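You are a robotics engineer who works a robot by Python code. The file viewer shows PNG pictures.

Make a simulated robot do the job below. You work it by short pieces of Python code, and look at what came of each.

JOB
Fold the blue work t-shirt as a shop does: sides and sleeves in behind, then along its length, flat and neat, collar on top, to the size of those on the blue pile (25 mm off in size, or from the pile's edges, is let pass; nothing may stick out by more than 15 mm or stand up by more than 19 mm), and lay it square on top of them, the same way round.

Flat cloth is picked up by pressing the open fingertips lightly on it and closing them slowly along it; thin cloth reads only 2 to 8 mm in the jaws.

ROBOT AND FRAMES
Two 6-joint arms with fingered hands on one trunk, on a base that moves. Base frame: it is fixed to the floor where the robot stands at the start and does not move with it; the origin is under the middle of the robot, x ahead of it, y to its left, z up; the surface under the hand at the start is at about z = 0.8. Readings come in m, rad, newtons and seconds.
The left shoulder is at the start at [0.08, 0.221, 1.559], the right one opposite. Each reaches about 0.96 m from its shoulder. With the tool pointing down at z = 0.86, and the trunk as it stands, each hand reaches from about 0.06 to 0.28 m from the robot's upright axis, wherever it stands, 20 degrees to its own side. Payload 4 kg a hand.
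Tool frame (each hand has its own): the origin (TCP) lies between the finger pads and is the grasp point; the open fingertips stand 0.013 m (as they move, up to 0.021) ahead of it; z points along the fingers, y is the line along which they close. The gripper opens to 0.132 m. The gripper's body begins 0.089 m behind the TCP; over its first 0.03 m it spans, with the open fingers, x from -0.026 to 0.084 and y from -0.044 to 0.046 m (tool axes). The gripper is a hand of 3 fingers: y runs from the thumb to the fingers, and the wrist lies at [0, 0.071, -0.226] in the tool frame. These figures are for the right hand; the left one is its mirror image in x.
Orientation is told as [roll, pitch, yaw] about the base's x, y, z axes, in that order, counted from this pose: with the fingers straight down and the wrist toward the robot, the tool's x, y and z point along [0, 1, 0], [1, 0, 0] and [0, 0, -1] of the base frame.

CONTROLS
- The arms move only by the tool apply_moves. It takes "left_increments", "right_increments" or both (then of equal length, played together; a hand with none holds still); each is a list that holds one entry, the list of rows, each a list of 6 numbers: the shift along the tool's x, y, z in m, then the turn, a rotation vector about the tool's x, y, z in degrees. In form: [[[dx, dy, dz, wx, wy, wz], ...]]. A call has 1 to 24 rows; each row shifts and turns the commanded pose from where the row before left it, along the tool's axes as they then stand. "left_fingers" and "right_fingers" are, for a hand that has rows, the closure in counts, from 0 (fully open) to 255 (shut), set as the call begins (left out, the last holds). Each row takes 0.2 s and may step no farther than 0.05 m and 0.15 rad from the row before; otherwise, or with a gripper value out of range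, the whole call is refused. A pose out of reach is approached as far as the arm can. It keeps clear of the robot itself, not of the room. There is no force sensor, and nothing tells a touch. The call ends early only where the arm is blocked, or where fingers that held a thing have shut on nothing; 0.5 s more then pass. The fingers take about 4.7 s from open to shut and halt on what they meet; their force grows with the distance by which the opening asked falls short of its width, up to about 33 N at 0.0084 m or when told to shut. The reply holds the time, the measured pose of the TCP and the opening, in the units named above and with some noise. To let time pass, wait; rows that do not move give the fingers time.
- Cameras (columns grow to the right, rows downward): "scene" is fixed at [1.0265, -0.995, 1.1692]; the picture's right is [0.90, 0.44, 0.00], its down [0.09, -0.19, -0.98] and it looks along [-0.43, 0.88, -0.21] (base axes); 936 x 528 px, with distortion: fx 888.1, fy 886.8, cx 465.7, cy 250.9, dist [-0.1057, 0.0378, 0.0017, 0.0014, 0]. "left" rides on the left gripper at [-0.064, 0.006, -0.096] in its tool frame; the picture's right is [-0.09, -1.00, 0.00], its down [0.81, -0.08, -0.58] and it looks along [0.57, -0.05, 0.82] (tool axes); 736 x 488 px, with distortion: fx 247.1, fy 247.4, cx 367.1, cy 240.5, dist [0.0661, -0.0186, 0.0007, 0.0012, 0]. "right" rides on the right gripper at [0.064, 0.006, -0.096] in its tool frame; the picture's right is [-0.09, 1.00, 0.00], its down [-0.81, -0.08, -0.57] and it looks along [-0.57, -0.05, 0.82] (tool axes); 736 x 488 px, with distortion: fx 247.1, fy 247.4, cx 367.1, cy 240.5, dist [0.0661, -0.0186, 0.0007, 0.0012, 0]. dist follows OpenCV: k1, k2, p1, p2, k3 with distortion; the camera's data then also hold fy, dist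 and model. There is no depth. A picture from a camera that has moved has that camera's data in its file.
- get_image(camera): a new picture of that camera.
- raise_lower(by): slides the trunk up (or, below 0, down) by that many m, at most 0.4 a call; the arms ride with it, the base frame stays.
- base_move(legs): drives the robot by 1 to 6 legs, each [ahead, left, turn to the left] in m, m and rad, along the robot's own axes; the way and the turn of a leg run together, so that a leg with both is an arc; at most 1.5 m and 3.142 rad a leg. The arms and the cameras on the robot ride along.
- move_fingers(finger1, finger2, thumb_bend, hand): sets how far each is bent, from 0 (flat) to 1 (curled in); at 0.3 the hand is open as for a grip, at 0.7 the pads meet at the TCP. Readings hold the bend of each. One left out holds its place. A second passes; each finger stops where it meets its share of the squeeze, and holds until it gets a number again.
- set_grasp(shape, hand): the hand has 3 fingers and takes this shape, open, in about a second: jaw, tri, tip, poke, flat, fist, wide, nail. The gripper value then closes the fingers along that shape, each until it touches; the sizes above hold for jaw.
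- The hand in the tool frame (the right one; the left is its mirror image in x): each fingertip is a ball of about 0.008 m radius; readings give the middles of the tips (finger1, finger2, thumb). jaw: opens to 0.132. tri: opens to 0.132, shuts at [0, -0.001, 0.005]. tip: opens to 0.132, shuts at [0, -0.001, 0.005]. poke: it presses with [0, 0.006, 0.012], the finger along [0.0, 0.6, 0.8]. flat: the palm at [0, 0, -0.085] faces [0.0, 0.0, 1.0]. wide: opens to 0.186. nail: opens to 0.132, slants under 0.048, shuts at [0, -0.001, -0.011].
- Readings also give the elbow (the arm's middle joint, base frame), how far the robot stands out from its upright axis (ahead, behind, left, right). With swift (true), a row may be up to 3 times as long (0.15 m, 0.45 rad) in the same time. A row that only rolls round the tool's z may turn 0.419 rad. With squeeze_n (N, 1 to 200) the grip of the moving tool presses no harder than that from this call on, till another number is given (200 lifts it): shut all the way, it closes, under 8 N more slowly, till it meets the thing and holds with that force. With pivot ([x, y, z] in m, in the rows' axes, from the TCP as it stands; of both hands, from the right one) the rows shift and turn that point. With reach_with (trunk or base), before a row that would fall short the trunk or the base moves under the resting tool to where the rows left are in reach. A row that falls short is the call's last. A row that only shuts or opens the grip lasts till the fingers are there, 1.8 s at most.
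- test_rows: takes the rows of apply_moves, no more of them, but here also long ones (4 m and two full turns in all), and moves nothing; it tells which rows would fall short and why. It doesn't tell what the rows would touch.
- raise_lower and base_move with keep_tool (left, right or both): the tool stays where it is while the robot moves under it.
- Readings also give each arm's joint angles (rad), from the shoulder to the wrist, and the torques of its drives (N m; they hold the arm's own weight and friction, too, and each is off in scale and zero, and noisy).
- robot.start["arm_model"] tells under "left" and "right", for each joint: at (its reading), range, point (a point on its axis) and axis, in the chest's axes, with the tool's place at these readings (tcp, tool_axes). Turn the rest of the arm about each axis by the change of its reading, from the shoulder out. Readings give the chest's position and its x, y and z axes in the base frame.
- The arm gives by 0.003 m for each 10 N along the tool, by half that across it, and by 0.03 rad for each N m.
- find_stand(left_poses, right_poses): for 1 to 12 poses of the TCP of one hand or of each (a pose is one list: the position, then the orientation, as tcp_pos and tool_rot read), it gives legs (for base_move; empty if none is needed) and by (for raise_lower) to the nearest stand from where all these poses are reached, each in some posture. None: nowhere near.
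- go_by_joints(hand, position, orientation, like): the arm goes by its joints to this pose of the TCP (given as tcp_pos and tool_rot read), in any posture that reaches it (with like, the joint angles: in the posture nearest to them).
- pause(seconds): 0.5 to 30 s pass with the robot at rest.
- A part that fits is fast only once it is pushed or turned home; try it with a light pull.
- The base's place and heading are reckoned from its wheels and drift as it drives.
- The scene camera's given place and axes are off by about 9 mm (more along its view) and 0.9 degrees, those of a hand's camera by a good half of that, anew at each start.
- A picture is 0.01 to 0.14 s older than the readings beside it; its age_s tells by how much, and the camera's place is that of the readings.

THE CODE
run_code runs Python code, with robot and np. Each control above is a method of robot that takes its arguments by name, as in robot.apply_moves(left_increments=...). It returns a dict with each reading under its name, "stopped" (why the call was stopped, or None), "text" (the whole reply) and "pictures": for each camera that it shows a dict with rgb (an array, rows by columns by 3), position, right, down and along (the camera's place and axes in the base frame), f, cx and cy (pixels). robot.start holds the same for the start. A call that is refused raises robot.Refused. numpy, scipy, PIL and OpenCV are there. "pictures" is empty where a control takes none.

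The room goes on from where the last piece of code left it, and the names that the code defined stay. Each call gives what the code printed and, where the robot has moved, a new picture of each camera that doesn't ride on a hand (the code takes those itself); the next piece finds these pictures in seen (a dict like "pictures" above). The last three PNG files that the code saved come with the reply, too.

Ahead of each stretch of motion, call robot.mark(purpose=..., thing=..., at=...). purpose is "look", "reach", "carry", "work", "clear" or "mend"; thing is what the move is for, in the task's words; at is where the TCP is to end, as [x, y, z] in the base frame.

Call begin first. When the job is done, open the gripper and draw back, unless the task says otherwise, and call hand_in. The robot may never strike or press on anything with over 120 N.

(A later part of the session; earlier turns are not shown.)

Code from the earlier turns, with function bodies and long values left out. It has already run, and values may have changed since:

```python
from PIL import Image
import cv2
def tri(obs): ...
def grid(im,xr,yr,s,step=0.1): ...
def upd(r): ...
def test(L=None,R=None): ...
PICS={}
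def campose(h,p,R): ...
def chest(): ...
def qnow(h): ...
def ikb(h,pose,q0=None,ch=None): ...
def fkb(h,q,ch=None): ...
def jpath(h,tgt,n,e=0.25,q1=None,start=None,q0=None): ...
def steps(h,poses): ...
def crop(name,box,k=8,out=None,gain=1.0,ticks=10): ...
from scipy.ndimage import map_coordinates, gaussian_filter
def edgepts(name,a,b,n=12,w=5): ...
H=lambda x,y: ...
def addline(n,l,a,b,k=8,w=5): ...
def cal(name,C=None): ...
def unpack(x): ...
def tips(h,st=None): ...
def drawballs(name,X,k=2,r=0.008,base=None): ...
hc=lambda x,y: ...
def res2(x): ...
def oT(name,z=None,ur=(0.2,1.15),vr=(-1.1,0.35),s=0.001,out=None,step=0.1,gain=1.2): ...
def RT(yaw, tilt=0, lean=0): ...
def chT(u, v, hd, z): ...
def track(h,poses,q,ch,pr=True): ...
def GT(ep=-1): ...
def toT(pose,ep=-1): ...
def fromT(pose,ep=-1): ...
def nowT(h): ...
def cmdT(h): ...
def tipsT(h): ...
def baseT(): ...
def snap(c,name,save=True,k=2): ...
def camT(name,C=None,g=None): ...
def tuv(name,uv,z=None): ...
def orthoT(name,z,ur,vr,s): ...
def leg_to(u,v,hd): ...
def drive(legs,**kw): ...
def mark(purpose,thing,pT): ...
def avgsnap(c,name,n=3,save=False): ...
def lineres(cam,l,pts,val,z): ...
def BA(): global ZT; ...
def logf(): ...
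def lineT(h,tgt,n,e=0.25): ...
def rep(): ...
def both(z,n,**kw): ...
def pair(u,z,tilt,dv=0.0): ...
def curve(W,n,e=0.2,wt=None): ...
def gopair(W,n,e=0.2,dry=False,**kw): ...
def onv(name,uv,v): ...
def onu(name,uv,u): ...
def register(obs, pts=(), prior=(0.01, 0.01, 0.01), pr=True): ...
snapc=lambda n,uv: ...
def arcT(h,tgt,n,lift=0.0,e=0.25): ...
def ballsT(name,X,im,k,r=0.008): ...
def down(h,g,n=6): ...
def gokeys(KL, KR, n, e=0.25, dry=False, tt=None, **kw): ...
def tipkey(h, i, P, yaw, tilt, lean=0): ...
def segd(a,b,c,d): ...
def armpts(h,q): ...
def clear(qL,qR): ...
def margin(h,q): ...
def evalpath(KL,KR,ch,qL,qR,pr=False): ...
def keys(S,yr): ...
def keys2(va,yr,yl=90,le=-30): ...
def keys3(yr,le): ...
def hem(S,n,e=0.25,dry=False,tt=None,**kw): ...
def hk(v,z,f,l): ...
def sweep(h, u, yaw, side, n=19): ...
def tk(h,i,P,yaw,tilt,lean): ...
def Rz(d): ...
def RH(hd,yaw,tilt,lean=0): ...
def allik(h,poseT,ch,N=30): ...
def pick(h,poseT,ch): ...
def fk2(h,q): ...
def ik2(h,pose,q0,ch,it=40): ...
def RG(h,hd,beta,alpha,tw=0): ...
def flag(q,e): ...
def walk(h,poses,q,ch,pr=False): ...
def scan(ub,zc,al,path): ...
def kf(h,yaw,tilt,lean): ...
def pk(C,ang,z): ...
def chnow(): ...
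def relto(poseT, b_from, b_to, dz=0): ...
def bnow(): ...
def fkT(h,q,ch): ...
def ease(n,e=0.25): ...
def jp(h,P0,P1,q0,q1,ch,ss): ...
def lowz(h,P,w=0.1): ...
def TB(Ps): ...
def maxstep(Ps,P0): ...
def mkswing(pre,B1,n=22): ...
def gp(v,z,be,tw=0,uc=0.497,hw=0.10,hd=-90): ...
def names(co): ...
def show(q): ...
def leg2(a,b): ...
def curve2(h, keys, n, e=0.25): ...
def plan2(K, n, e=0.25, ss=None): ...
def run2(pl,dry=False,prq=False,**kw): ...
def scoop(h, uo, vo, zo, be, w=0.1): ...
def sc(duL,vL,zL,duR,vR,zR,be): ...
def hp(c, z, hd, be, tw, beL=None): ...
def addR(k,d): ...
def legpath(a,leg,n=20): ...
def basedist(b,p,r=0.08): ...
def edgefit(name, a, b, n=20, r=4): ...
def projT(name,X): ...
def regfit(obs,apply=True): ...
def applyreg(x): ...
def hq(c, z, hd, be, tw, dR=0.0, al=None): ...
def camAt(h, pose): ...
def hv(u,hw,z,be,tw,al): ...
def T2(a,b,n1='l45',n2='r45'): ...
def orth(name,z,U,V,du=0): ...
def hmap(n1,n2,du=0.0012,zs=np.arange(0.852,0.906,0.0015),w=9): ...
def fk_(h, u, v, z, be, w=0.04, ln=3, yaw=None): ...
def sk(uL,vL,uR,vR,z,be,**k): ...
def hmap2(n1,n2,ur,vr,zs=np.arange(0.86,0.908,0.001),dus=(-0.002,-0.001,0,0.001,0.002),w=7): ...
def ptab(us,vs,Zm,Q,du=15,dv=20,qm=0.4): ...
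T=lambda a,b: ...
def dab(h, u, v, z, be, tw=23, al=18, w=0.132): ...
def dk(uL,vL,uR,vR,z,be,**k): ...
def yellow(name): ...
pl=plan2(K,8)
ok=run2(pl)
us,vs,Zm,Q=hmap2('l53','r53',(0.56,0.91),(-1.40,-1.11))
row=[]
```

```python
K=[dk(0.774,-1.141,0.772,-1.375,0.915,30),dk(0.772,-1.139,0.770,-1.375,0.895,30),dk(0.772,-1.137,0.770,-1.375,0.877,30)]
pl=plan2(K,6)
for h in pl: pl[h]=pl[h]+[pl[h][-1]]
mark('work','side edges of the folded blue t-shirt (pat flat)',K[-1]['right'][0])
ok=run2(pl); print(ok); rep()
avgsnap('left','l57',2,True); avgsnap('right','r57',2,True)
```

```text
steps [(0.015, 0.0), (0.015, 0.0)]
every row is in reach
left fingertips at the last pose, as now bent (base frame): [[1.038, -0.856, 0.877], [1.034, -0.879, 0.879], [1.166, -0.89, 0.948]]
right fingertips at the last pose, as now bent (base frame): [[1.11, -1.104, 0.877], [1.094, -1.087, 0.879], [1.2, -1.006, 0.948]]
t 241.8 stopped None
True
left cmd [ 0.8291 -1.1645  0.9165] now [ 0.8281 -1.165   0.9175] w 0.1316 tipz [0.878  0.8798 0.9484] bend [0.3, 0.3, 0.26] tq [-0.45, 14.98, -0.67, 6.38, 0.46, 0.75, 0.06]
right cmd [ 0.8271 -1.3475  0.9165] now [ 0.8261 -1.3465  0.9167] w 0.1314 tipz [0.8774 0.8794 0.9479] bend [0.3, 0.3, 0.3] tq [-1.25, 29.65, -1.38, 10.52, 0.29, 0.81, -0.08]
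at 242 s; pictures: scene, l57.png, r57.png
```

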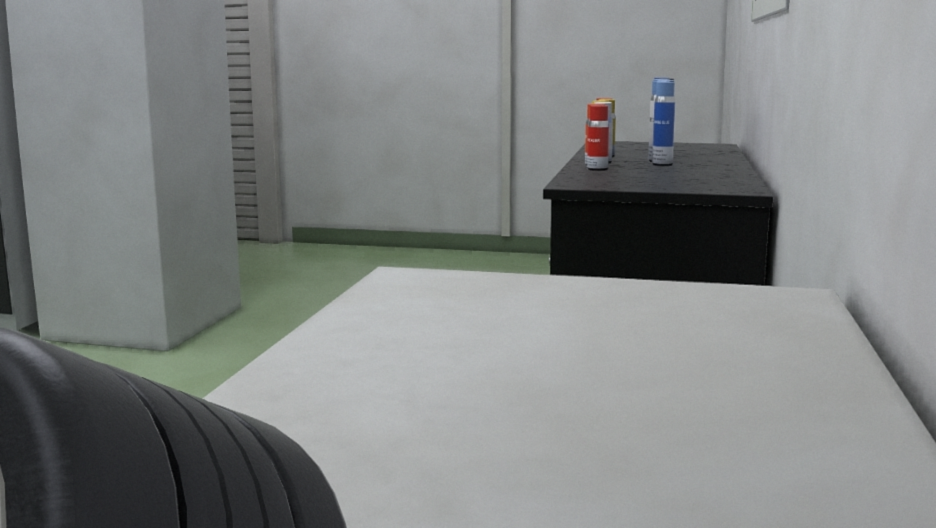

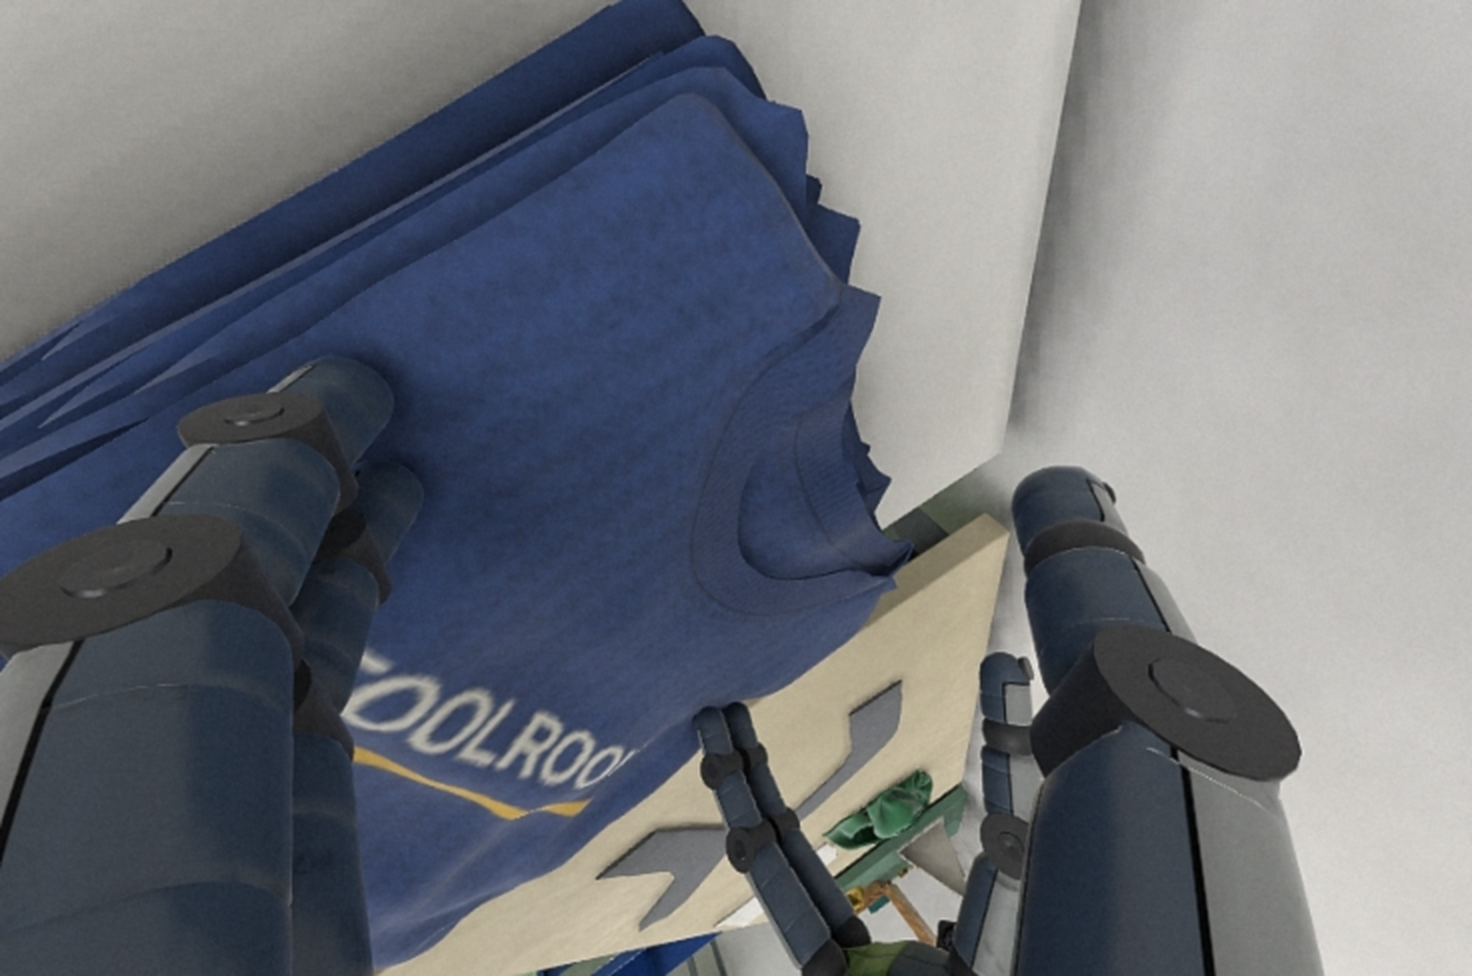

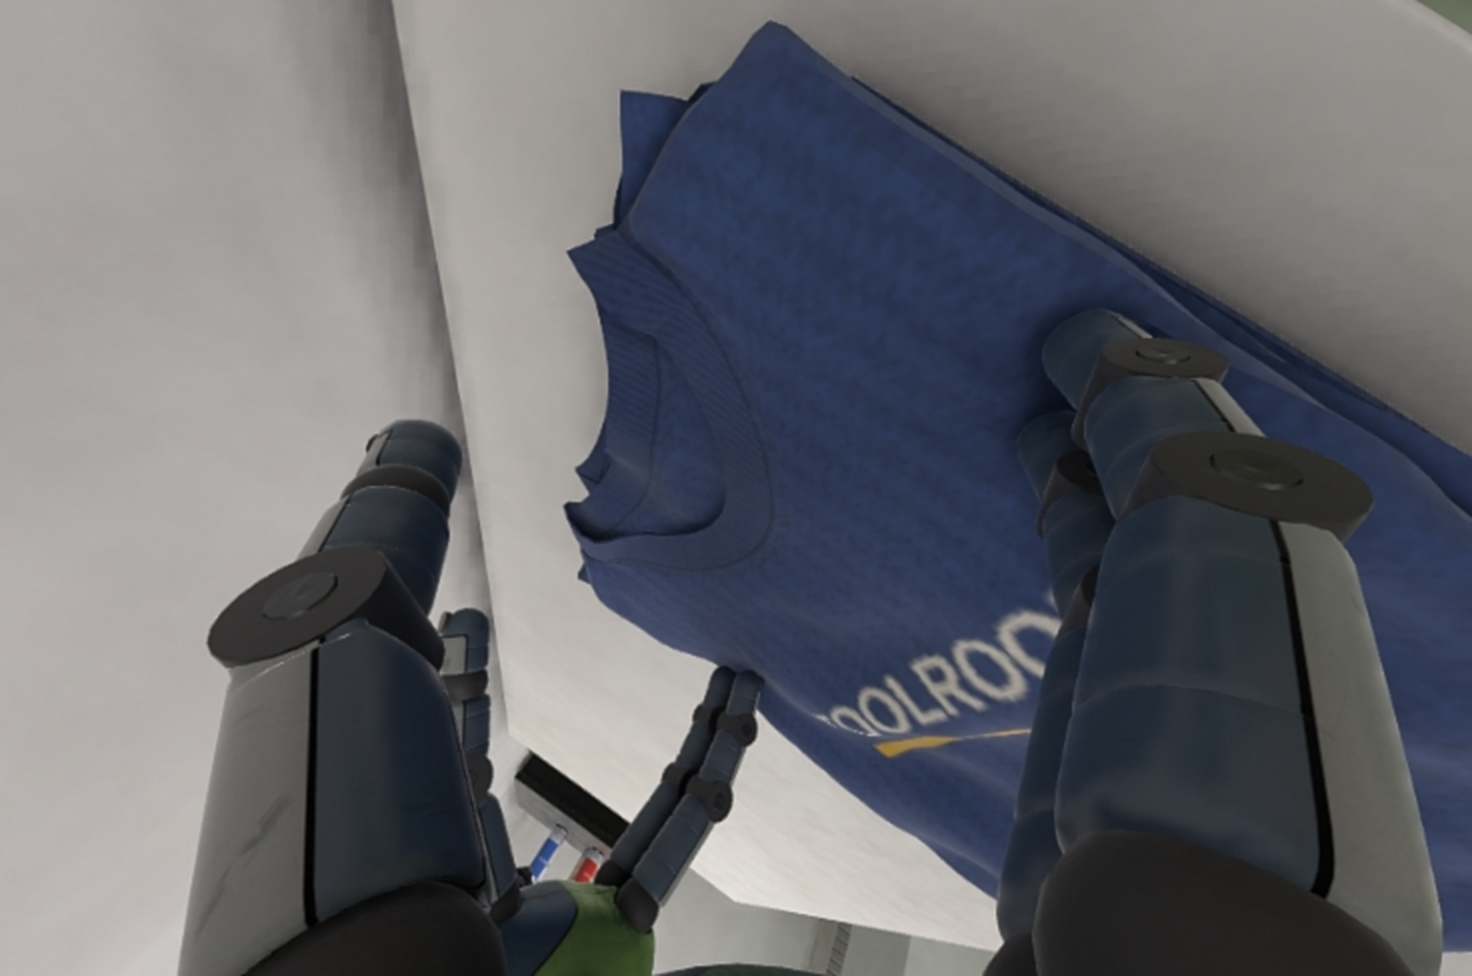

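```python
K=[dk(0.772,-1.137,0.770,-1.375,0.897,30),dk(0.768,-1.136,0.766,-1.375,0.93,29),hv(0.745,0.14,1.045,18,23,20)]
pl=plan2(K,9)
mark('clear','folded blue t-shirt on the pile',K[-1]['right'][0])
c=chnow(); qL,qR=qnow('left'),qnow('right')
for a,b in zip(pl['left'],pl['right']):
    qL,eL=ik2('left',a,qL,c); qR,eR=ik2('right',b,qR,c); print(a[0].round(3),flag(qL,eL),'|',b[0].round(3),flag(qR,eR))
ok=run2(pl); print(ok); rep()
avgsnap('left','l58',5,True); avgsnap('right','r58',5,True)
```

```text
[ 0.829 -1.164  0.926] -0.06  0.53  1.34  0.60 -0.83  2.61   | [ 0.827 -1.348  0.926] -0.08  0.54  1.33  0.59 -0.82  2.61  
[ 0.829 -1.164  0.947] -0.06  0.55  1.37  0.57 -0.88  2.65   | [ 0.827 -1.348  0.947] -0.08  0.55  1.37  0.57 -0.88  2.66  
[ 0.825 -1.163  0.971] -0.05  0.57  1.42  0.54 -0.95  2.70   | [ 0.823 -1.348  0.971] -0.08  0.57  1.42  0.53 -0.95  2.71  
[ 0.818 -1.16   0.99 ] -0.05  0.59  1.46  0.53 -1.04  2.75   | [ 0.817 -1.35   0.99 ] -0.07  0.59  1.45  0.52 -1.03  2.77  
[ 0.807 -1.152  1.008] -0.03  0.60  1.51  0.52 -1.13  2.80   | [ 0.805 -1.355  1.008] -0.06  0.60  1.50  0.51 -1.12  2.81  
[ 0.791 -1.142  1.023] -0.01  0.60  1.56  0.52 -1.23  2.84   | [ 0.79  -1.364  1.023] -0.04  0.61  1.56  0.51 -1.21  2.85  
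[ 0.772 -1.128  1.036]  0.02  0.60  1.63  0.54 -1.32  2.87   | [ 0.771 -1.375  1.036] -0.02  0.60  1.62  0.52 -1.31  2.89  
[ 0.754 -1.116  1.043]  0.04  0.58  1.69  0.55 -1.40  2.90   | [ 0.753 -1.385  1.043]  0.00  0.59  1.68  0.53 -1.38  2.91  
[ 0.745 -1.11   1.045]  0.06  0.58  1.71  0.56 -1.43  2.90   | [ 0.745 -1.39   1.045]  0.01  0.58  1.71  0.54 -1.41  2.92  
steps [(0.027, 0.04), (0.025, 0.04)]
every row is in reach
left fingertips at the last pose, as now bent (base frame): [[0.936, -0.83, 1.017], [0.931, -0.853, 1.022], [1.075, -0.86, 1.063]]
right fingertips at the last pose, as now bent (base frame): [[1.037, -1.17, 1.017], [1.02, -1.154, 1.022], [1.138, -1.069, 1.063]]
t 244.2 stopped None
True
left cmd [ 0.745 -1.11   1.045] now [ 0.7441 -1.1103  1.0449] w 0.1314 tipz [1.0164 1.0211 1.0626] bend [0.3, 0.3, 0.26] tq [0.4, 15.35, -0.47, 5.58, 0.74, 0.69, 0.1]
right cmd [ 0.745 -1.39   1.045] now [ 0.7437 -1.3894  1.0452] w 0.1314 tipz [1.0166 1.0219 1.0633] bend [0.3, 0.3, 0.3] tq [-0.18, 29.72, -1.06, 9.02, 0.37, 0.76, -0.09]
at 244 s; pictures: scene, l58.png, r58.png
```

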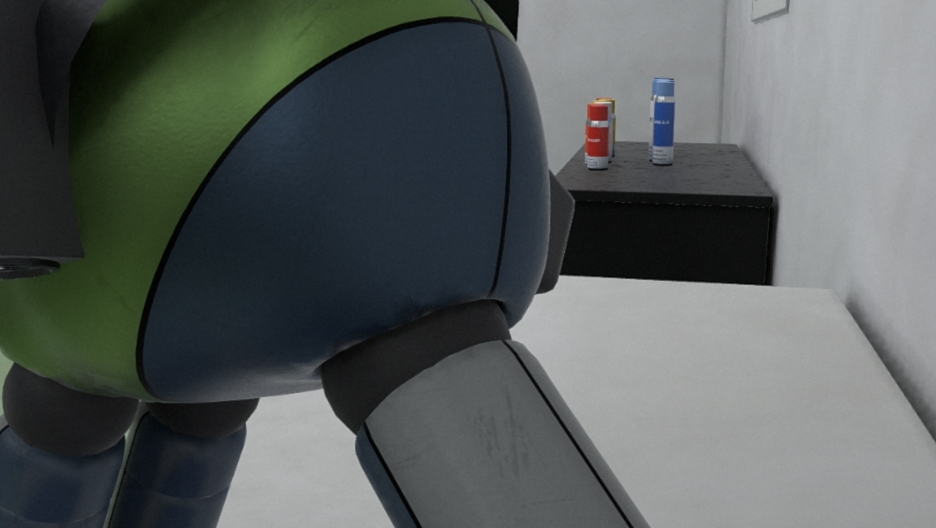

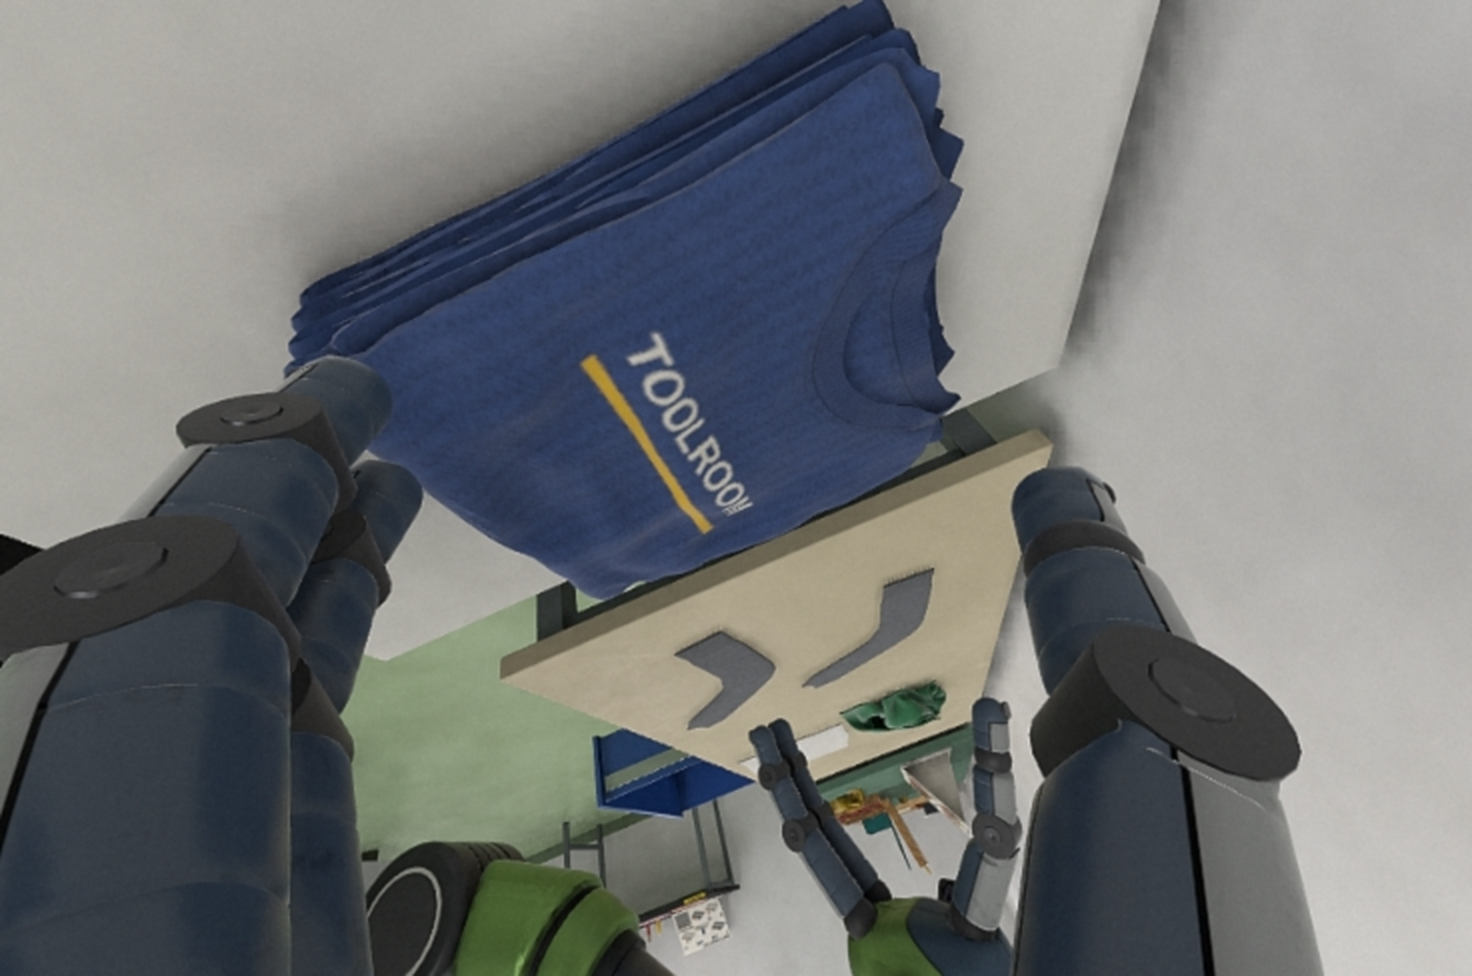

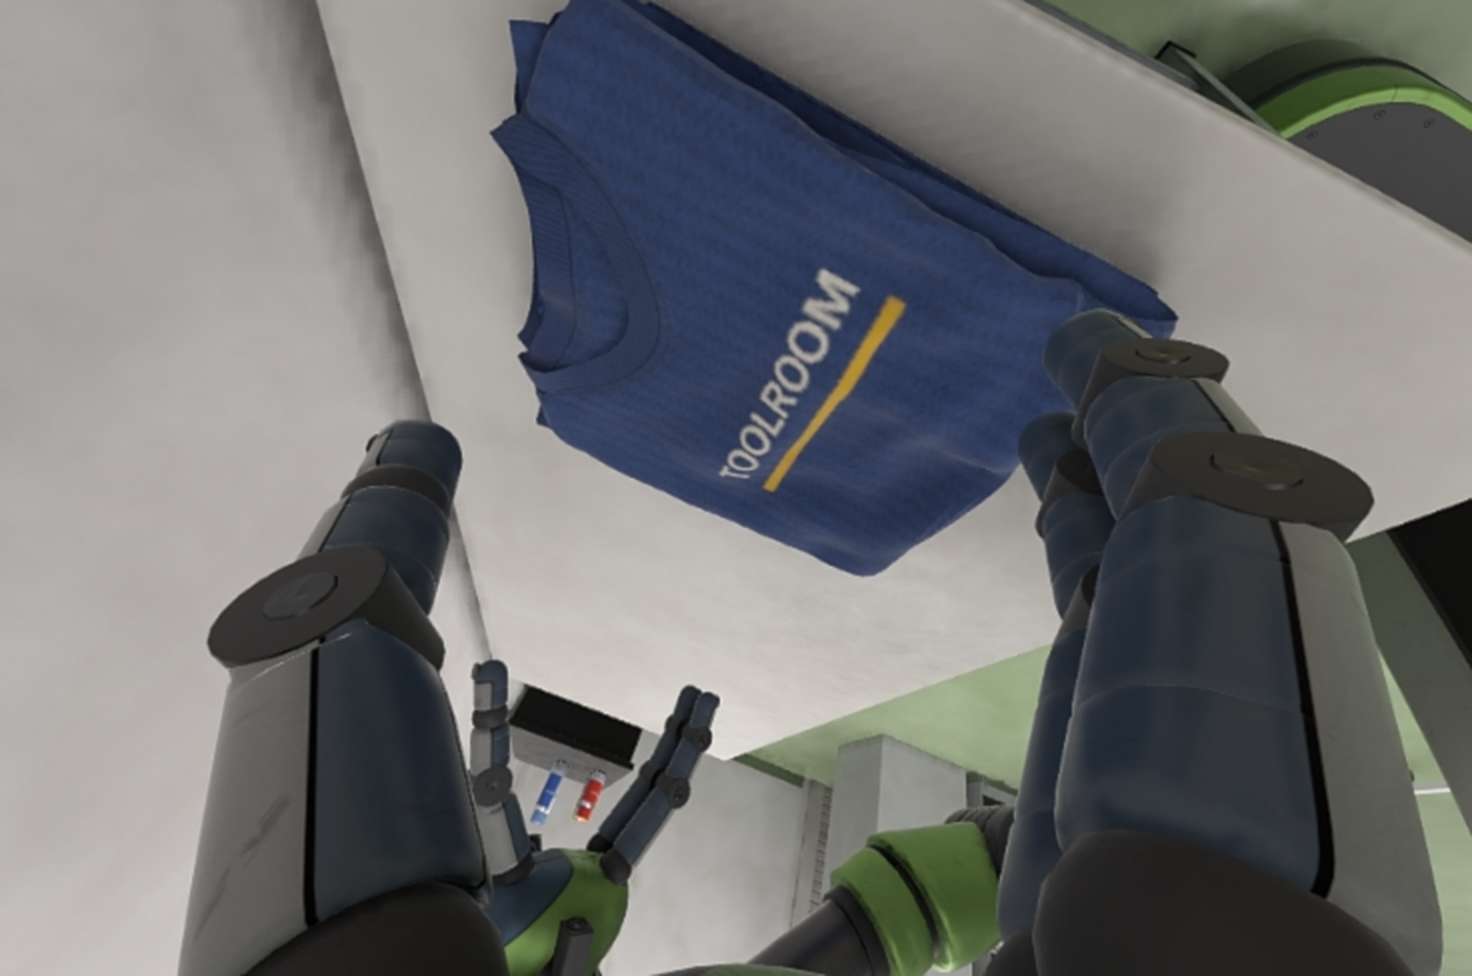

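```python
row=[]
for n in ('l58','r58'):
    im=np.clip(orthoT(n,0.88,(0.52,0.95),(-1.44,-1.06),0.0005)*1.7,0,255).astype(np.uint8)
    row.append(grid(im,(0.52,0.95),(-1.44,-1.06),0.0005,0.02)); print(camT(n)['position'])
Image.fromarray(np.hstack(row)).save('cmp.png')
us,vs,Zm,Q=hmap2('l58','r58',(0.56,0.91),(-1.40,-1.11))
ptab(us,vs,Zm,Q,15,15)
```

```text
[ 0.7544 -1.0315  1.1118]
[ 0.748  -1.471   1.1214]
score 0.63036406 du 0.001
       -1.11 -1.12 -1.14 -1.15 -1.17 -1.18 -1.20 -1.21 -1.23 -1.24 -1.26 -1.27 -1.29 -1.30 -1.32 -1.33 -1.35 -1.36 -1.38 -1.39
0.910     29     .     .     .     .    17     7     6     6     7     .     .     .    21    21    23     .     .     .     .
0.895      .     .     .     .     .     .     6     6     6     7     .     .     .     .    20    22     .     .     .     .
0.880      .     .     .     .     .     .    51     6     7    16     .     .     .     .    20     .     .     .     .     .
0.865      .     .     .     .     .     .    50     .    16    15    18    17    16     .     .     7    25     .    22    22
0.850     20     .     .    24    23     .     .    18    18    17     .    20    19    20     .     .    24    23     .    21
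0.835     21     .    18    24    24    23    22     .    18    20    16    17    20     .    23    23    24    25     .    50
0.820     24     .    18    24    24    24    23    22    21    20    20    20    23    24    24    24    25    11    41    51
0.805     25    25    10    25    24    24    24    23    22    22    21    22    23    24    24    24    25    47    42    30
0.790     26    26    46    26    25    24    24    24    24    24    23    23    24    24    24    24    25    52    42    29
0.775     26    27    13    27    26    45    25    24    24    25    25    25    25    24    24    24    11    52    42    24
0.760     28    27    42    27    21     .     .    25    24    25    25    26    26    49    25    24    11    53    43    28
0.745     28    27    22     .    31    35    35    19    31    50    30    42    31    33    32    12    26     .     .    29
0.730     27    27     .     .    32    27    35    20    19     7    30    42    19    19    33    11    26    25     .    54
0.715     26    26    47     .     .    19    35    47    46    19    35    53    36    36    35    10    26    26    30    30
0.700     25    25     .    26    25    19    34    36    35    35    35    36    37    37    35    28    27    48    30    31
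0.685     25     .     .     .    26    25    24    26    26    32    28    34    34    33    31    29    28    28    30    30
0.670     26    33    46     .     .    11    11    10    25    25    25    27    35     9    30    23    26    50    31    31
0.655     26    14    46    36    37     .    24    26    27    26    27     .     .    10     .     .     .     .    32    32
0.640     27    26     .    23    38     .     .    26    27    26    21     .     .     .     .     .    32     .     .    31
0.625     27     .     .    52     .     .     .    26    25     .     .     .     .     .     .    34    27     .    27    31
0.610      .    18     .     .     .     .     .     .     .    23    22     .     .     .     .     .    27     .    26    14
0.595      .     .     .     .     .     .    54    42    54    46     .    28     .     .     .     .     .     .    26    30
0.580     27     .     .     .     .     .    39    39    38    33    29    27     .     .     .     .     .     .     .    50
0.565      .     .     .     .     .     .     .    28    35    31    28    27     .     .     .     .     .     .     .    33
at 244 s; pictures: cmp.png
```

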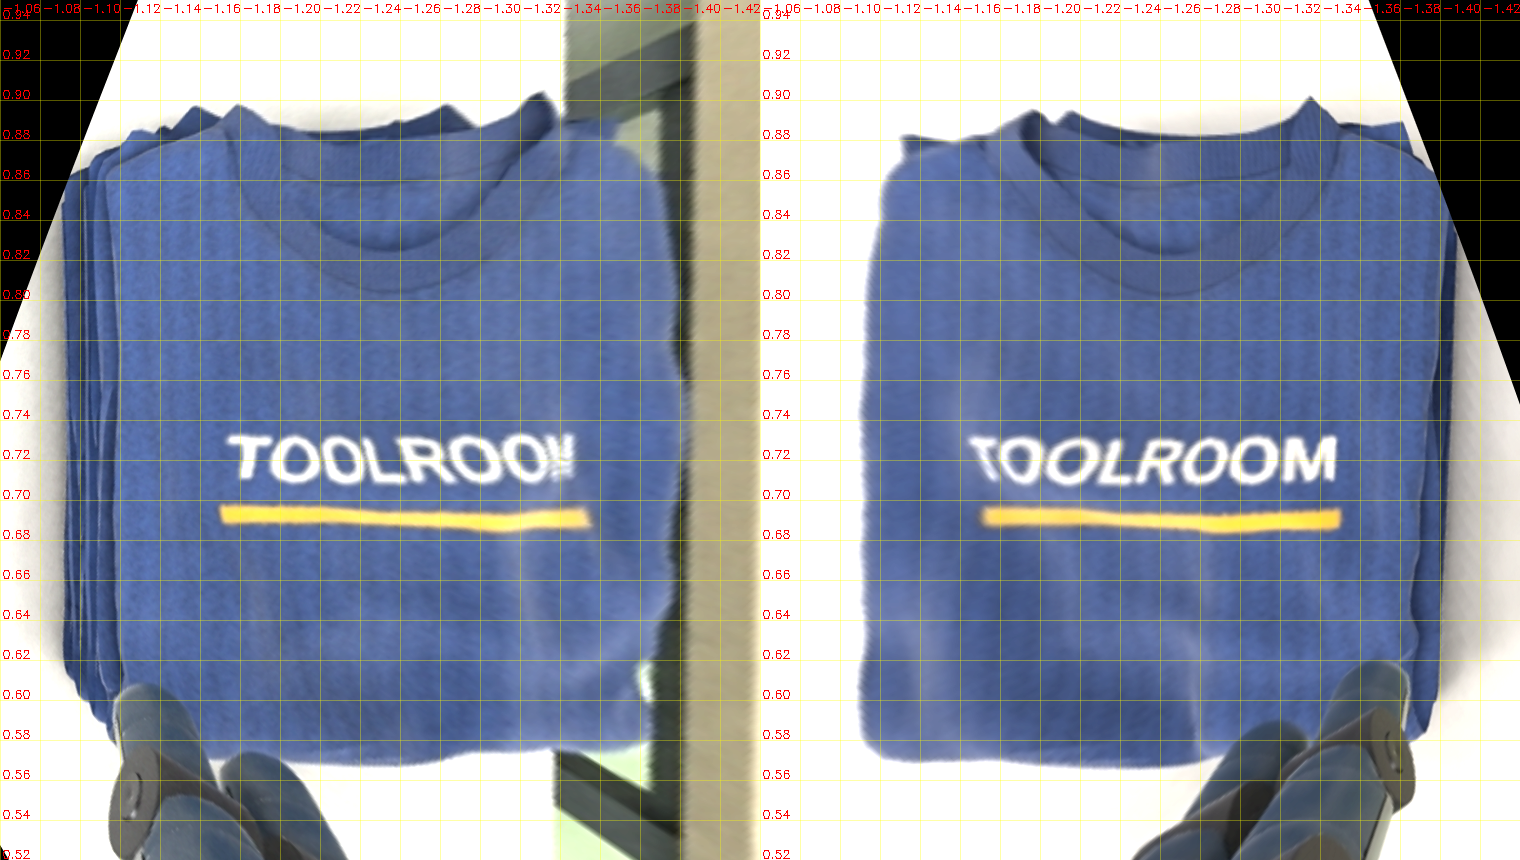

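```python
def hmap3(n1,n2,ur,vr,du=0.001,w=5,zs=np.arange(0.864,0.905,0.0007),sl=(-0.45,-0.3,-0.15,0,0.15,0.3,0.45)):
    us=np.arange(ur[1],ur[0],-0.001); vs=np.arange(vr[1],vr[0],-0.001); V,U=np.meshgrid(vs,us)
    zz=np.arange(0.85,0.92,0.0007)
    A=[];B=[]
    for z in zz:
        a=np.log(orth(n1,z,U,V,du/2)+5); b=np.log(orth(n2,z,U,V,-du/2)+5)
        a=gaussian_filter(a,0.8)-gaussian_filter(a,3); b=gaussian_filter(b,0.8)-gaussian_filter(b,3)
        A.append(np.clip(a,-.03,.03));B.append(np.clip(b,-.03,.03))
    A=np.array(A);B=np.array(B)
    AB=gaussian_filter(A*B,(0,w*1.4,0));AA=gaussian_filter(A*A,(0,w*1.4,0));BB=gaussian_filter(B*B,(0,w*1.4,0))
    best=np.full(A.shape,-1.0)
    from scipy.ndimage import shift as shf
    ks=np.arange(-2*w,2*w+1); g=np.exp(-ks**2/(2*w*w))
    for s in sl:
        S=[np.zeros(A.shape) for _ in range(3)]
        for k,gk in zip(ks,g):
            dz=int(round(s*k*0.001/0.0007))
            for o,X in zip(S,(AB,AA,BB)): o+=gk*np.roll(np.roll(X,-k,2),-dz,0)
        best=np.maximum(best,S[0]/np.sqrt(S[1]*S[2]+1e-14)-0.1*abs(s))
    m=(zz>=zs[0])&(zz<=zs[-1]); C=best[m]; zz=zz[m]
    # semi-global smoothing
    cost=1-C; tot=np.zeros_like(cost); nz=len(zz); P=np.minimum(np.abs(np.arange(nz)[:,None]-np.arange(nz)[None])**1.5*0.25,8)
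    for ax in (1,2):
        for d in (1,-1):
            c=np.moveaxis(cost,ax,0)[::d]; L=np.zeros_like(c); L[0]=c[0]
            for i in range(1,len(c)):
                p=(L[i-1][None]+P[:,:,None]).min(1); L[i]=c[i]+p-p.min(0)
            tot+=np.moveaxis(L[::d],0,ax)
    k=tot.argmin(0); return us,vs,zz[k],np.take_along_axis(C,k[None],0)[0]
us,vs,Zm,Q=hmap3('l58','r58',(0.57,0.89),(-1.39,-1.12))
ptab(us,vs,Zm,Q,12,12,0.3)
im=cv2.applyColorMap(np.clip((Zm-0.864)/0.04*255,0,255).astype(np.uint8),cv2.COLORMAP_JET)[...,::-1].copy(); im[Q<0.3]//=3
Image.fromarray(cv2.resize(im,None,fx=3,fy=3,interpolation=cv2.INTER_NEAREST)).save('hm.png')
print(np.percentile(Zm[Q>0.3],[5,25,50,75,95,99,100]))
```

```text
       -1.12 -1.13 -1.14 -1.16 -1.17 -1.18 -1.19 -1.20 -1.22 -1.23 -1.24 -1.25 -1.26 -1.28 -1.29 -1.30 -1.31 -1.32 -1.34 -1.35 -1.36 -1.37 -1.38
0.890      .    23    13     .     .    16    10    50     .    18    16    15    11    11    12    15    19     .     .    23    21    37    18
0.878     38    23    12     .     .    15     .    50     .    18    16    16    11    11    12    15    21     .     .     .    23     .    38
0.866      .     .     .    46     .     .     .     .    18    16    16    16    16    16    16    16    21    23     .    25    24     .     .
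0.854     41     .    24    24    23    22     .     .    18    16    16    19    20    21    20    20    21    21    21    24    23    23    41
0.842     42    25    24    24    23    23    21    22    19    18    18    18    17    17    20    21    21    23    23    24    24    38    41
0.830     42    25    25    24    24    24    24    22    21    18    19    21    20    20    21    23    23    23    23    24    25    39    41
0.818     42     .    25    25    24    24    24    23    22    21    21    21    21    21    23    24    24    24    24    25    26    41    42
0.806      .    28    27    25    24    24    24    23    23    22    22    21    21    22    23    24    24    24    24    25    27    42    42
0.794      .    29    28    26    25    24    24    24    23    23    23    23    22    22    23    24    24    24    24    25    28    29    42
0.782      .    30    28    26    25    25    25    25    24    24    25    25    23    23    24    24    24    24    24    25    29    30    42
0.770     25    30    28    27     .     .    27    25    25    24    25    25    25    25    25    25    24    24    24    25    28    42    43
0.758     25    30    28    28    28    30     .    28    25    25    24    25    25    25    26    26     .    25    25    25    28    44    44
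0.746     25    31    28    28    30    33    35    35    32    31    29    29    30    30    31    32    32    32    28    25    27    44    39
0.734     25    32    29    28    30    33    35    35    20    32    30    29    30    30    32    33    33    32    28    25    25    44    44
0.722     25    39    30    28    30    32    19    22    21    35    19    32    30     .    34    21    35    33    28    25    25    44    39
0.710     26    39    30    27     .    30    33    35    23    35    34    35    35    36    36    37    36    34    30    25    25    39    39
0.698      .    39    31    27    25    29    32    35    23    35    35    35    35    36    36    37    36    34    30    28    28    43    44
0.686     30    39    33     .    25    25    25    24    25    26    25    28    29    29    33    29    32    31    30    28    28    43    30
0.674      .    39    35    33    25    25    24    24    25    25    25    25    26    29    35    29    31    30    30    27     .    44    44
0.662     31    39    35    35     .     .    25    24    25    26    25    25    26    27    33    29    32    27    30    33    27    44    31
0.650     31    39    35    36    30    36    25    25    26    27    26    27    28    27    34    29     .    28    30    32    27    28    31
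0.638     30    39     .    36    38    36    28    27    26    27    26    27    28     .    35    31    37    29    34    32     .     .    31
0.626     28     .     .     .     .    37    10    28    26    25    23     .     .    27    29    31    37    29    34    27    26     .    26
0.614     28     .    30     .    38    38     .    28    26    25    23    23    23    28    28    30    36    29    33    27    27     .    26
0.602     28    40    31     .    38    39    50     .     .    50    50     .    23    28    30     .    24     .     .    27     .    27    26
0.590      .    41     .     .     .     .    50    39    39    37    35    32    30    28    29     .     .     .     .     .     .    18    27
0.578     33     .     .     .    28    23    19    30    32    37    32    32    30    28    28     .    30    23     .    17     .     .    32
[0.8717 0.878  0.8801 0.885  0.8934 0.8983 0.9039]
at 244 s; pictures: hm.png
```

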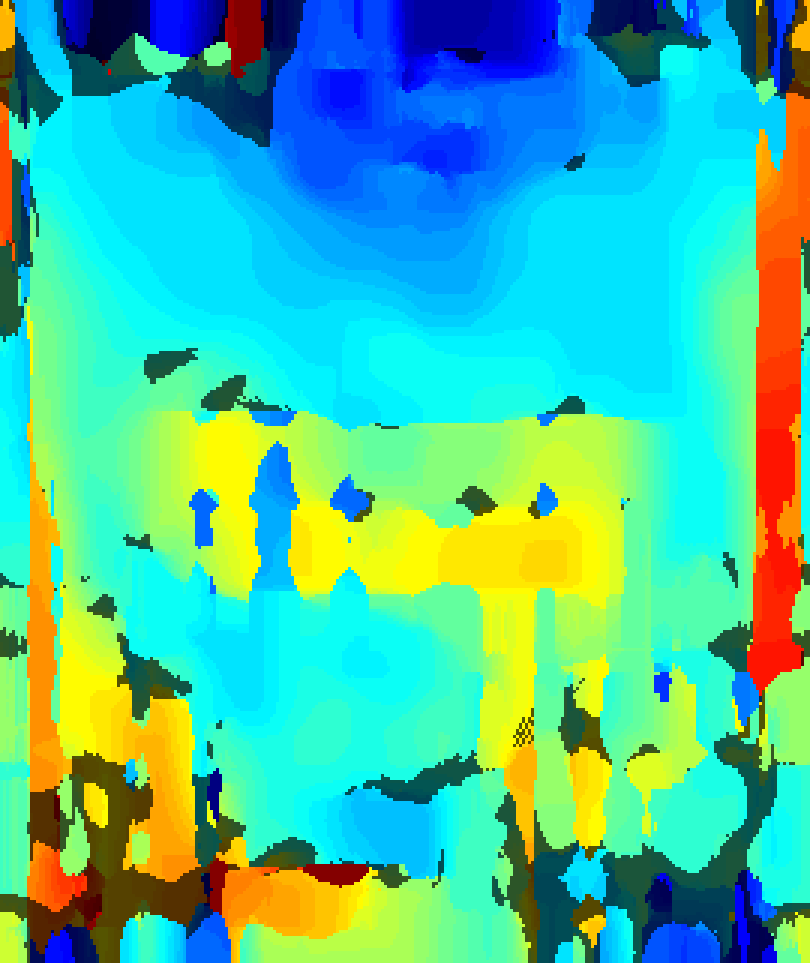

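```python
def TM(*obs):
    X,e=tri([(camT(n),H(*p)) for n,p in obs]); return X.round(4).tolist(),np.round(np.array(e)*1000,1).tolist()
print('hem R',TM(('r58',(511,20)),('r56',(785,96)),('r57',(621,91)),('l56',(811,522)),('l57',(895,587))))
print('hem R (r only)',TM(('r58',(511,20)),('r56',(785,96)),('r57',(621,91))))
print('shoulder R',TM(('r56',(907,45)),('r57',(773,21))))
print('collar R',TM(('r58',(490,132)),('r56',(713,222)),('r57',(567,251)),('l58',(960,400)),('l56',(817,477))))
print('collar L',TM(('l58',(963,190)),('l56',(733,241)),('l57',(881,296)),('r58',(518,355)),('r56',(662,449))))
print('hem L',TM(('l58',(940,74)),('l56',(633,85)),('l57',(805,110)),('r58',(537,421)),('r56',(659,519)),('r57',(579,578))))
print('shoulder L',TM(('l58',(888,62)),('l56',(545,70)),('l57',(695,94))))
row=[]
for n,z in (('l56',0.874),('r56',0.874)):
    im=np.clip(orthoT(n,z,(0.82,0.93),(-1.42,-1.09),0.00025)*2.2,0,255).astype(np.uint8)
    row.append(grid(im,(0.82,0.93),(-1.42,-1.09),0.00025,0.01))
Image.fromarray(np.vstack(row)).save('cmp.png')
```

```text
hem R ([0.8935, -1.378, 0.8722], [0.7, 0.4, 0.2, 0.3, 0.3])
hem R (r only) ([0.894, -1.3776, 0.8709], [0.6, 0.3, 0.3])
shoulder R ([0.8663, -1.4002, 0.86], [0.2, 0.2])
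collar R ([0.9043, -1.3334, 0.8774], [0.8, 0.7, 1.2, 1.8, 1.4])
collar L ([0.903, -1.1847, 0.8696], [1.6, 0.9, 2.5, 1.4, 2.9])
hem L ([0.885, -1.127, 0.8769], [1.9, 1.0, 1.2, 1.4, 1.0, 2.2])
shoulder L ([0.8651, -1.1152, 0.8757], [0.5, 0.1, 0.5])
at 244 s; pictures: cmp.png
```

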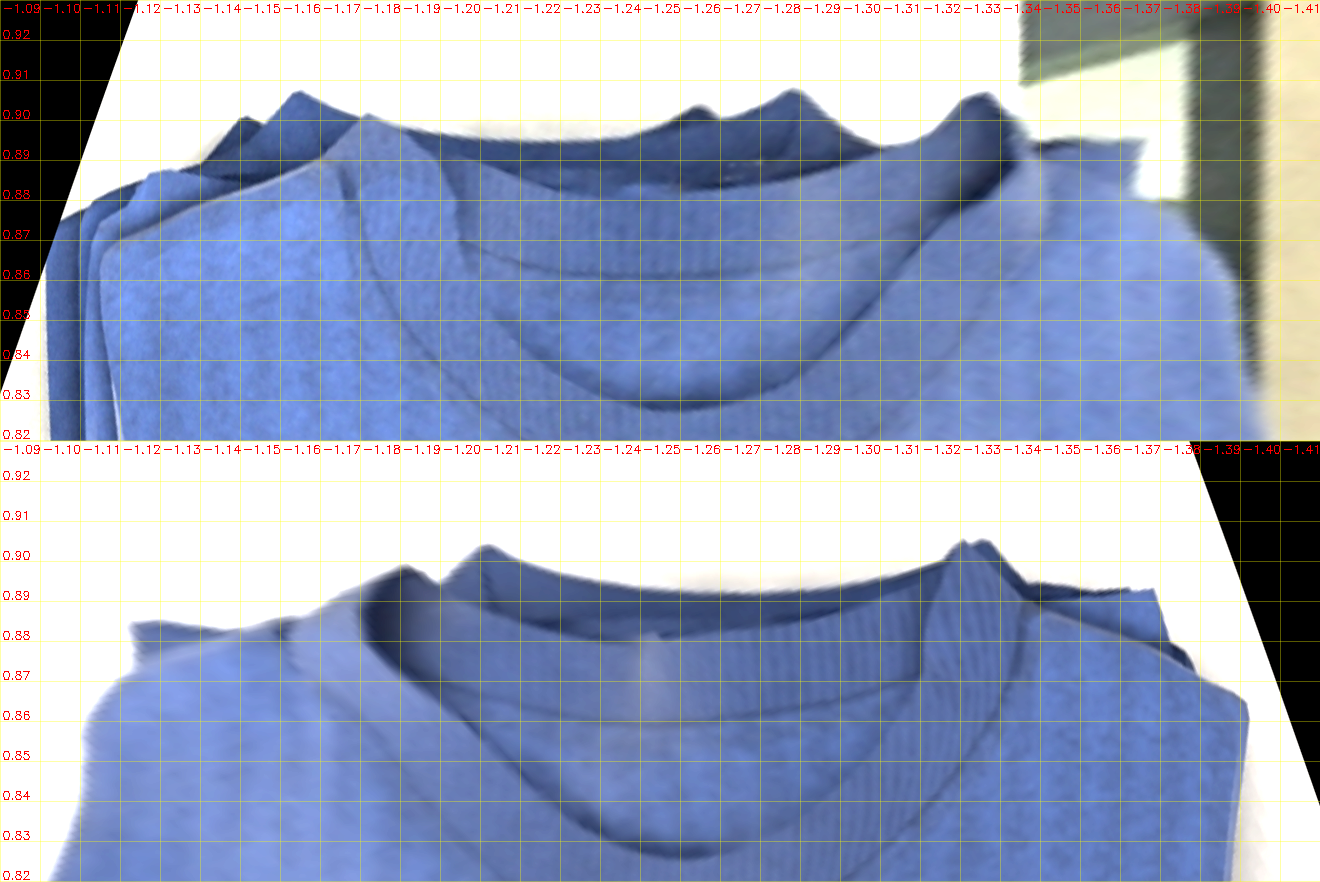

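```python
for n in PICS:
    try:
        c=camT(n); 
        if n[0] in 'lr' and c['position'][1]<-0.8: print(n,np.round(c['position'],3),np.round(c['along'],2))
    except Exception as e: print(n,'err',e)
```

```text
r3 [ 0.617 -0.961  1.213] [ 0.44 -0.75 -0.5 ]
r22 [ 0.058 -0.895  1.156] [ 0.42  0.42 -0.81]
l41 [ 0.39  -1.071  1.177] [ 0.16 -0.92 -0.36]
r41 [ 0.368 -1.475  1.185] [ 0.19  0.92 -0.34]
l42 [ 0.603 -1.052  1.135] [ 0.17 -0.92 -0.36]
r42 [ 0.594 -1.457  1.14 ] [ 0.14  0.93 -0.35]
l43 [ 0.837 -1.05   0.943] [-0.15 -0.92 -0.37]
r43 [ 0.834 -1.455  0.953] [-0.15  0.92 -0.35]
l44 [ 0.845 -1.049  0.939] [-0.16 -0.92 -0.37]
r44 [ 0.844 -1.453  0.949] [-0.16  0.92 -0.35]
l45 [ 0.754 -1.032  1.123] [-0.07 -0.77 -0.64]
r45 [ 0.748 -1.471  1.132] [-0.08  0.78 -0.62]
l46 [ 0.642 -1.156  1.008] [-0.52 -0.1  -0.85]
r46 [ 0.646 -1.366  1.019] [-0.54  0.1  -0.84]
l47 [ 0.778 -1.163  0.983] [-0.43 -0.06 -0.9 ]
r47 [ 0.774 -1.358  0.992] [-0.45  0.07 -0.89]
l48 [ 0.708 -1.163  0.973] [-0.51 -0.05 -0.86]
r48 [ 0.709 -1.359  0.983] [-0.54  0.06 -0.84]
l49 [ 0.652 -1.16   0.972] [-0.53 -0.06 -0.85]
r49 [ 0.657 -1.361  0.982] [-0.55  0.06 -0.83]
l50 [ 0.756 -1.032  1.113] [-0.08 -0.77 -0.64]
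r50 [ 0.75  -1.471  1.121] [-0.09  0.78 -0.62]
l51 [ 0.683 -1.108  0.983] [ 0.01 -0.75 -0.66]
r51 [ 0.679 -1.396  0.991] [ 0.    0.76 -0.65]
l52 [ 0.683 -1.097  0.983] [ 0.01 -0.75 -0.66]
r52 [ 0.679 -1.415  0.991] [ 0.    0.76 -0.65]
l53 [ 0.697 -1.091  1.03 ] [ 0.01 -0.75 -0.66]
r53 [ 0.69  -1.429  1.038] [ 0.    0.76 -0.65]
l54 [ 0.881 -1.098  0.99 ] [ 0.13 -0.75 -0.65]
r54 [ 0.872 -1.418  0.996] [ 0.12  0.77 -0.63]
l55 [ 0.895 -1.096  0.991] [ 0.15 -0.75 -0.65]
r55 [ 0.89  -1.418  0.998] [ 0.14  0.77 -0.63]
l56 [ 0.836 -1.093  1.054] [ 0.09 -0.75 -0.66]
r56 [ 0.828 -1.427  1.063] [ 0.07  0.76 -0.64]
l57 [ 0.822 -1.088  0.987] [ 0.09 -0.75 -0.66]
r57 [ 0.812 -1.425  0.995] [ 0.07  0.76 -0.64]
l58 [ 0.754 -1.032  1.112] [-0.07 -0.77 -0.64]
r58 [ 0.748 -1.471  1.121] [-0.08  0.78 -0.62]
at 244 s; pictures: none, as the robot has not moved
```

```python
row=[]
for n in ('l41','r41','l42','r42'):
    im=np.clip(orthoT(n,0.845,(0.50,0.96),(-1.44,-1.06),0.001)*1.7,0,255).astype(np.uint8)
    row.append(grid(im,(0.50,0.96),(-1.44,-1.06),0.001,0.05))
Image.fromarray(np.hstack(row)).save('cmp.png')
row=[]
for n in ('l46','r46','l49','r49'):
    im=np.clip(orthoT(n,0.875,(0.50,0.66),(-1.44,-1.06),0.0005)*1.7,0,255).astype(np.uint8)
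    row.append(grid(im,(0.50,0.66),(-1.44,-1.06),0.0005,0.02))
Image.fromarray(np.vstack([np.hstack(row[:2]),np.hstack(row[2:])])).save('cmp2.png')
for n in ('l41','r41','l42','r42','l45','l46','l58'): print(n,PICS[n]['ep'])
print([k for k in PICS])
```

```text
l41 8
r41 8
l42 9
r42 9
l45 9
l46 9
l58 9
['left0', 'right0', 'scene0', 'r1', 'r2', 'l1', 's1', 'r3', 'l3', 'r4', 'r5', 'l5', 'r6', 'l6', 'r7', 'l7', 'r8', 'l8', 'r9', 'l9', 's9', 'r10', 'l10', 's10', 'r11', 'l11', 'r12', 'l12', 'r13', 'l13', 's13', 'r14', 'l14', 's14', 'r15', 'l15', 'r16', 'l16', 's16', 'r17', 'l17', 'r18', 'l18', 's18', 'r19', 'l19', 's19', 'l20', 's20', 'l21', 's21', 'r21', 'r22', 'l22', 'r23', 'l23', 's23', 'r24', 'l24', 'r25', 'l25', 'r26', 'l26', 's26', 's27', 's28', 'r28', 'l28', 's29', 'r29', 'l29', 's30', 'r30', 'l30', 's31', 'l31', 'r31', 's32', 'l32', 'r32', 's33', 'l33', 'r33', 's34', 'l34', 'r34', 's35', 'l35', 'r35', 's36', 'l36', 'r36', 's37', 'l37', 'r37', 's38', 'l38', 'r38', 's39', 'l39', 'r39', 's40', 'l40', 'r40', 'l41', 'r41', 'l42', 'r42', 'l43', 'r43', 'l44', 'r44', 'l45', 'r45', 'l46', 'r46', 'l47', 'r47', 'l48', 'r48', 'l49', 'r49', 'l50', 'r50', 'l51', 'r51', 'l52', 'r52', 'l53', 'r53', 'l54', 'r54', 'l55', 'r55', 'l56', 'r56', 'l57', 'r57', 'l58', 'r58']
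at 244 s; pictures: cmp.png, cmp2.png
```

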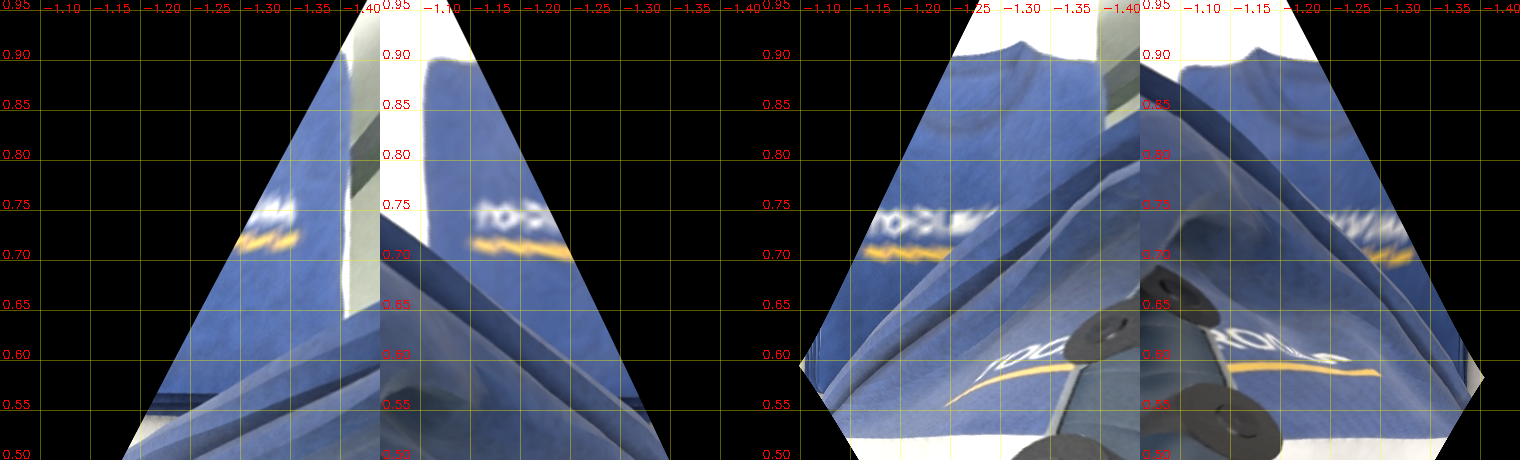

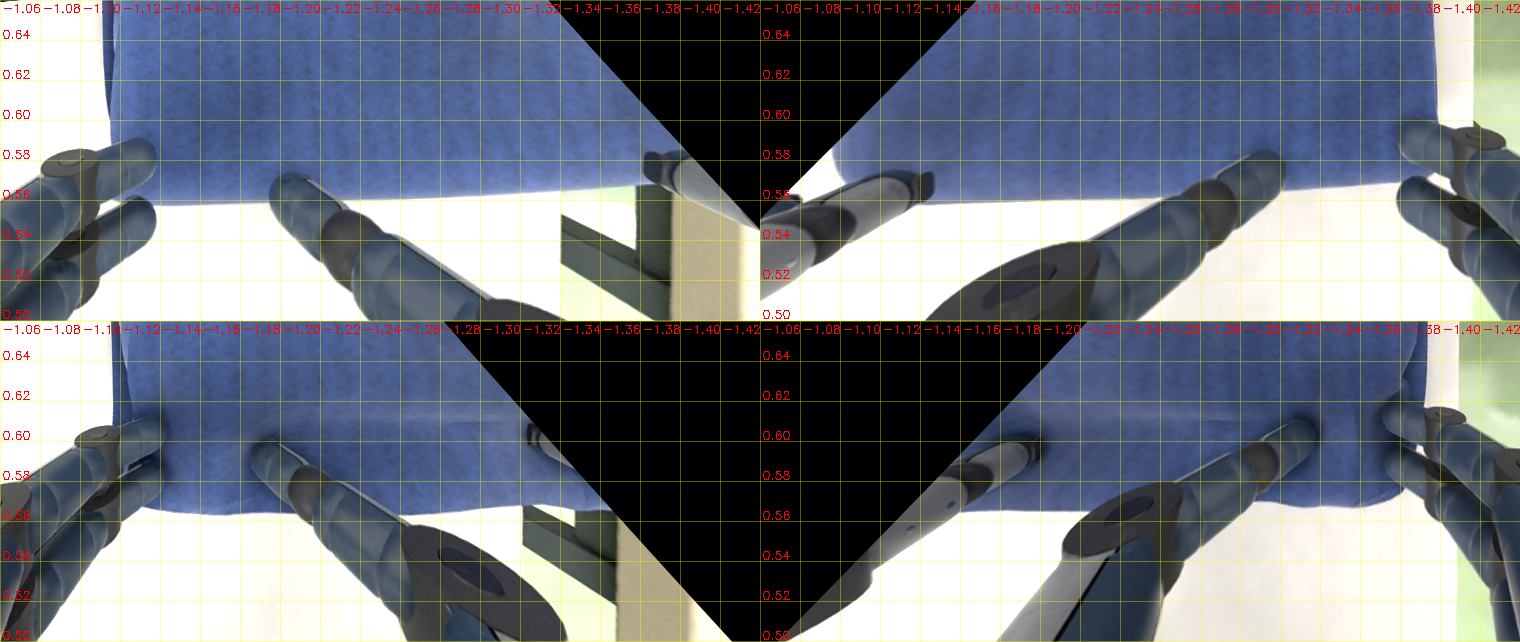

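```python
row=[]
for n in ('r3','l41'):
    im=np.clip(orthoT(n,0.854,(0.52,0.96),(-1.44,-1.06),0.0005)*1.9,0,255).astype(np.uint8)
    row.append(grid(im,(0.52,0.96),(-1.44,-1.06),0.0005,0.02))
Image.fromarray(np.hstack(row)).save('cmp.png')
for n in ('r3','l41'):
    im=Image.fromarray(np.clip(PICS[n]['rgb']*1.4,0,255).astype(np.uint8)); im.resize((im.width*2,im.height*2),Image.LANCZOS).save(n+'.png')
```

```text
at 244 s; pictures: cmp.png, r3.png, l41.png
```

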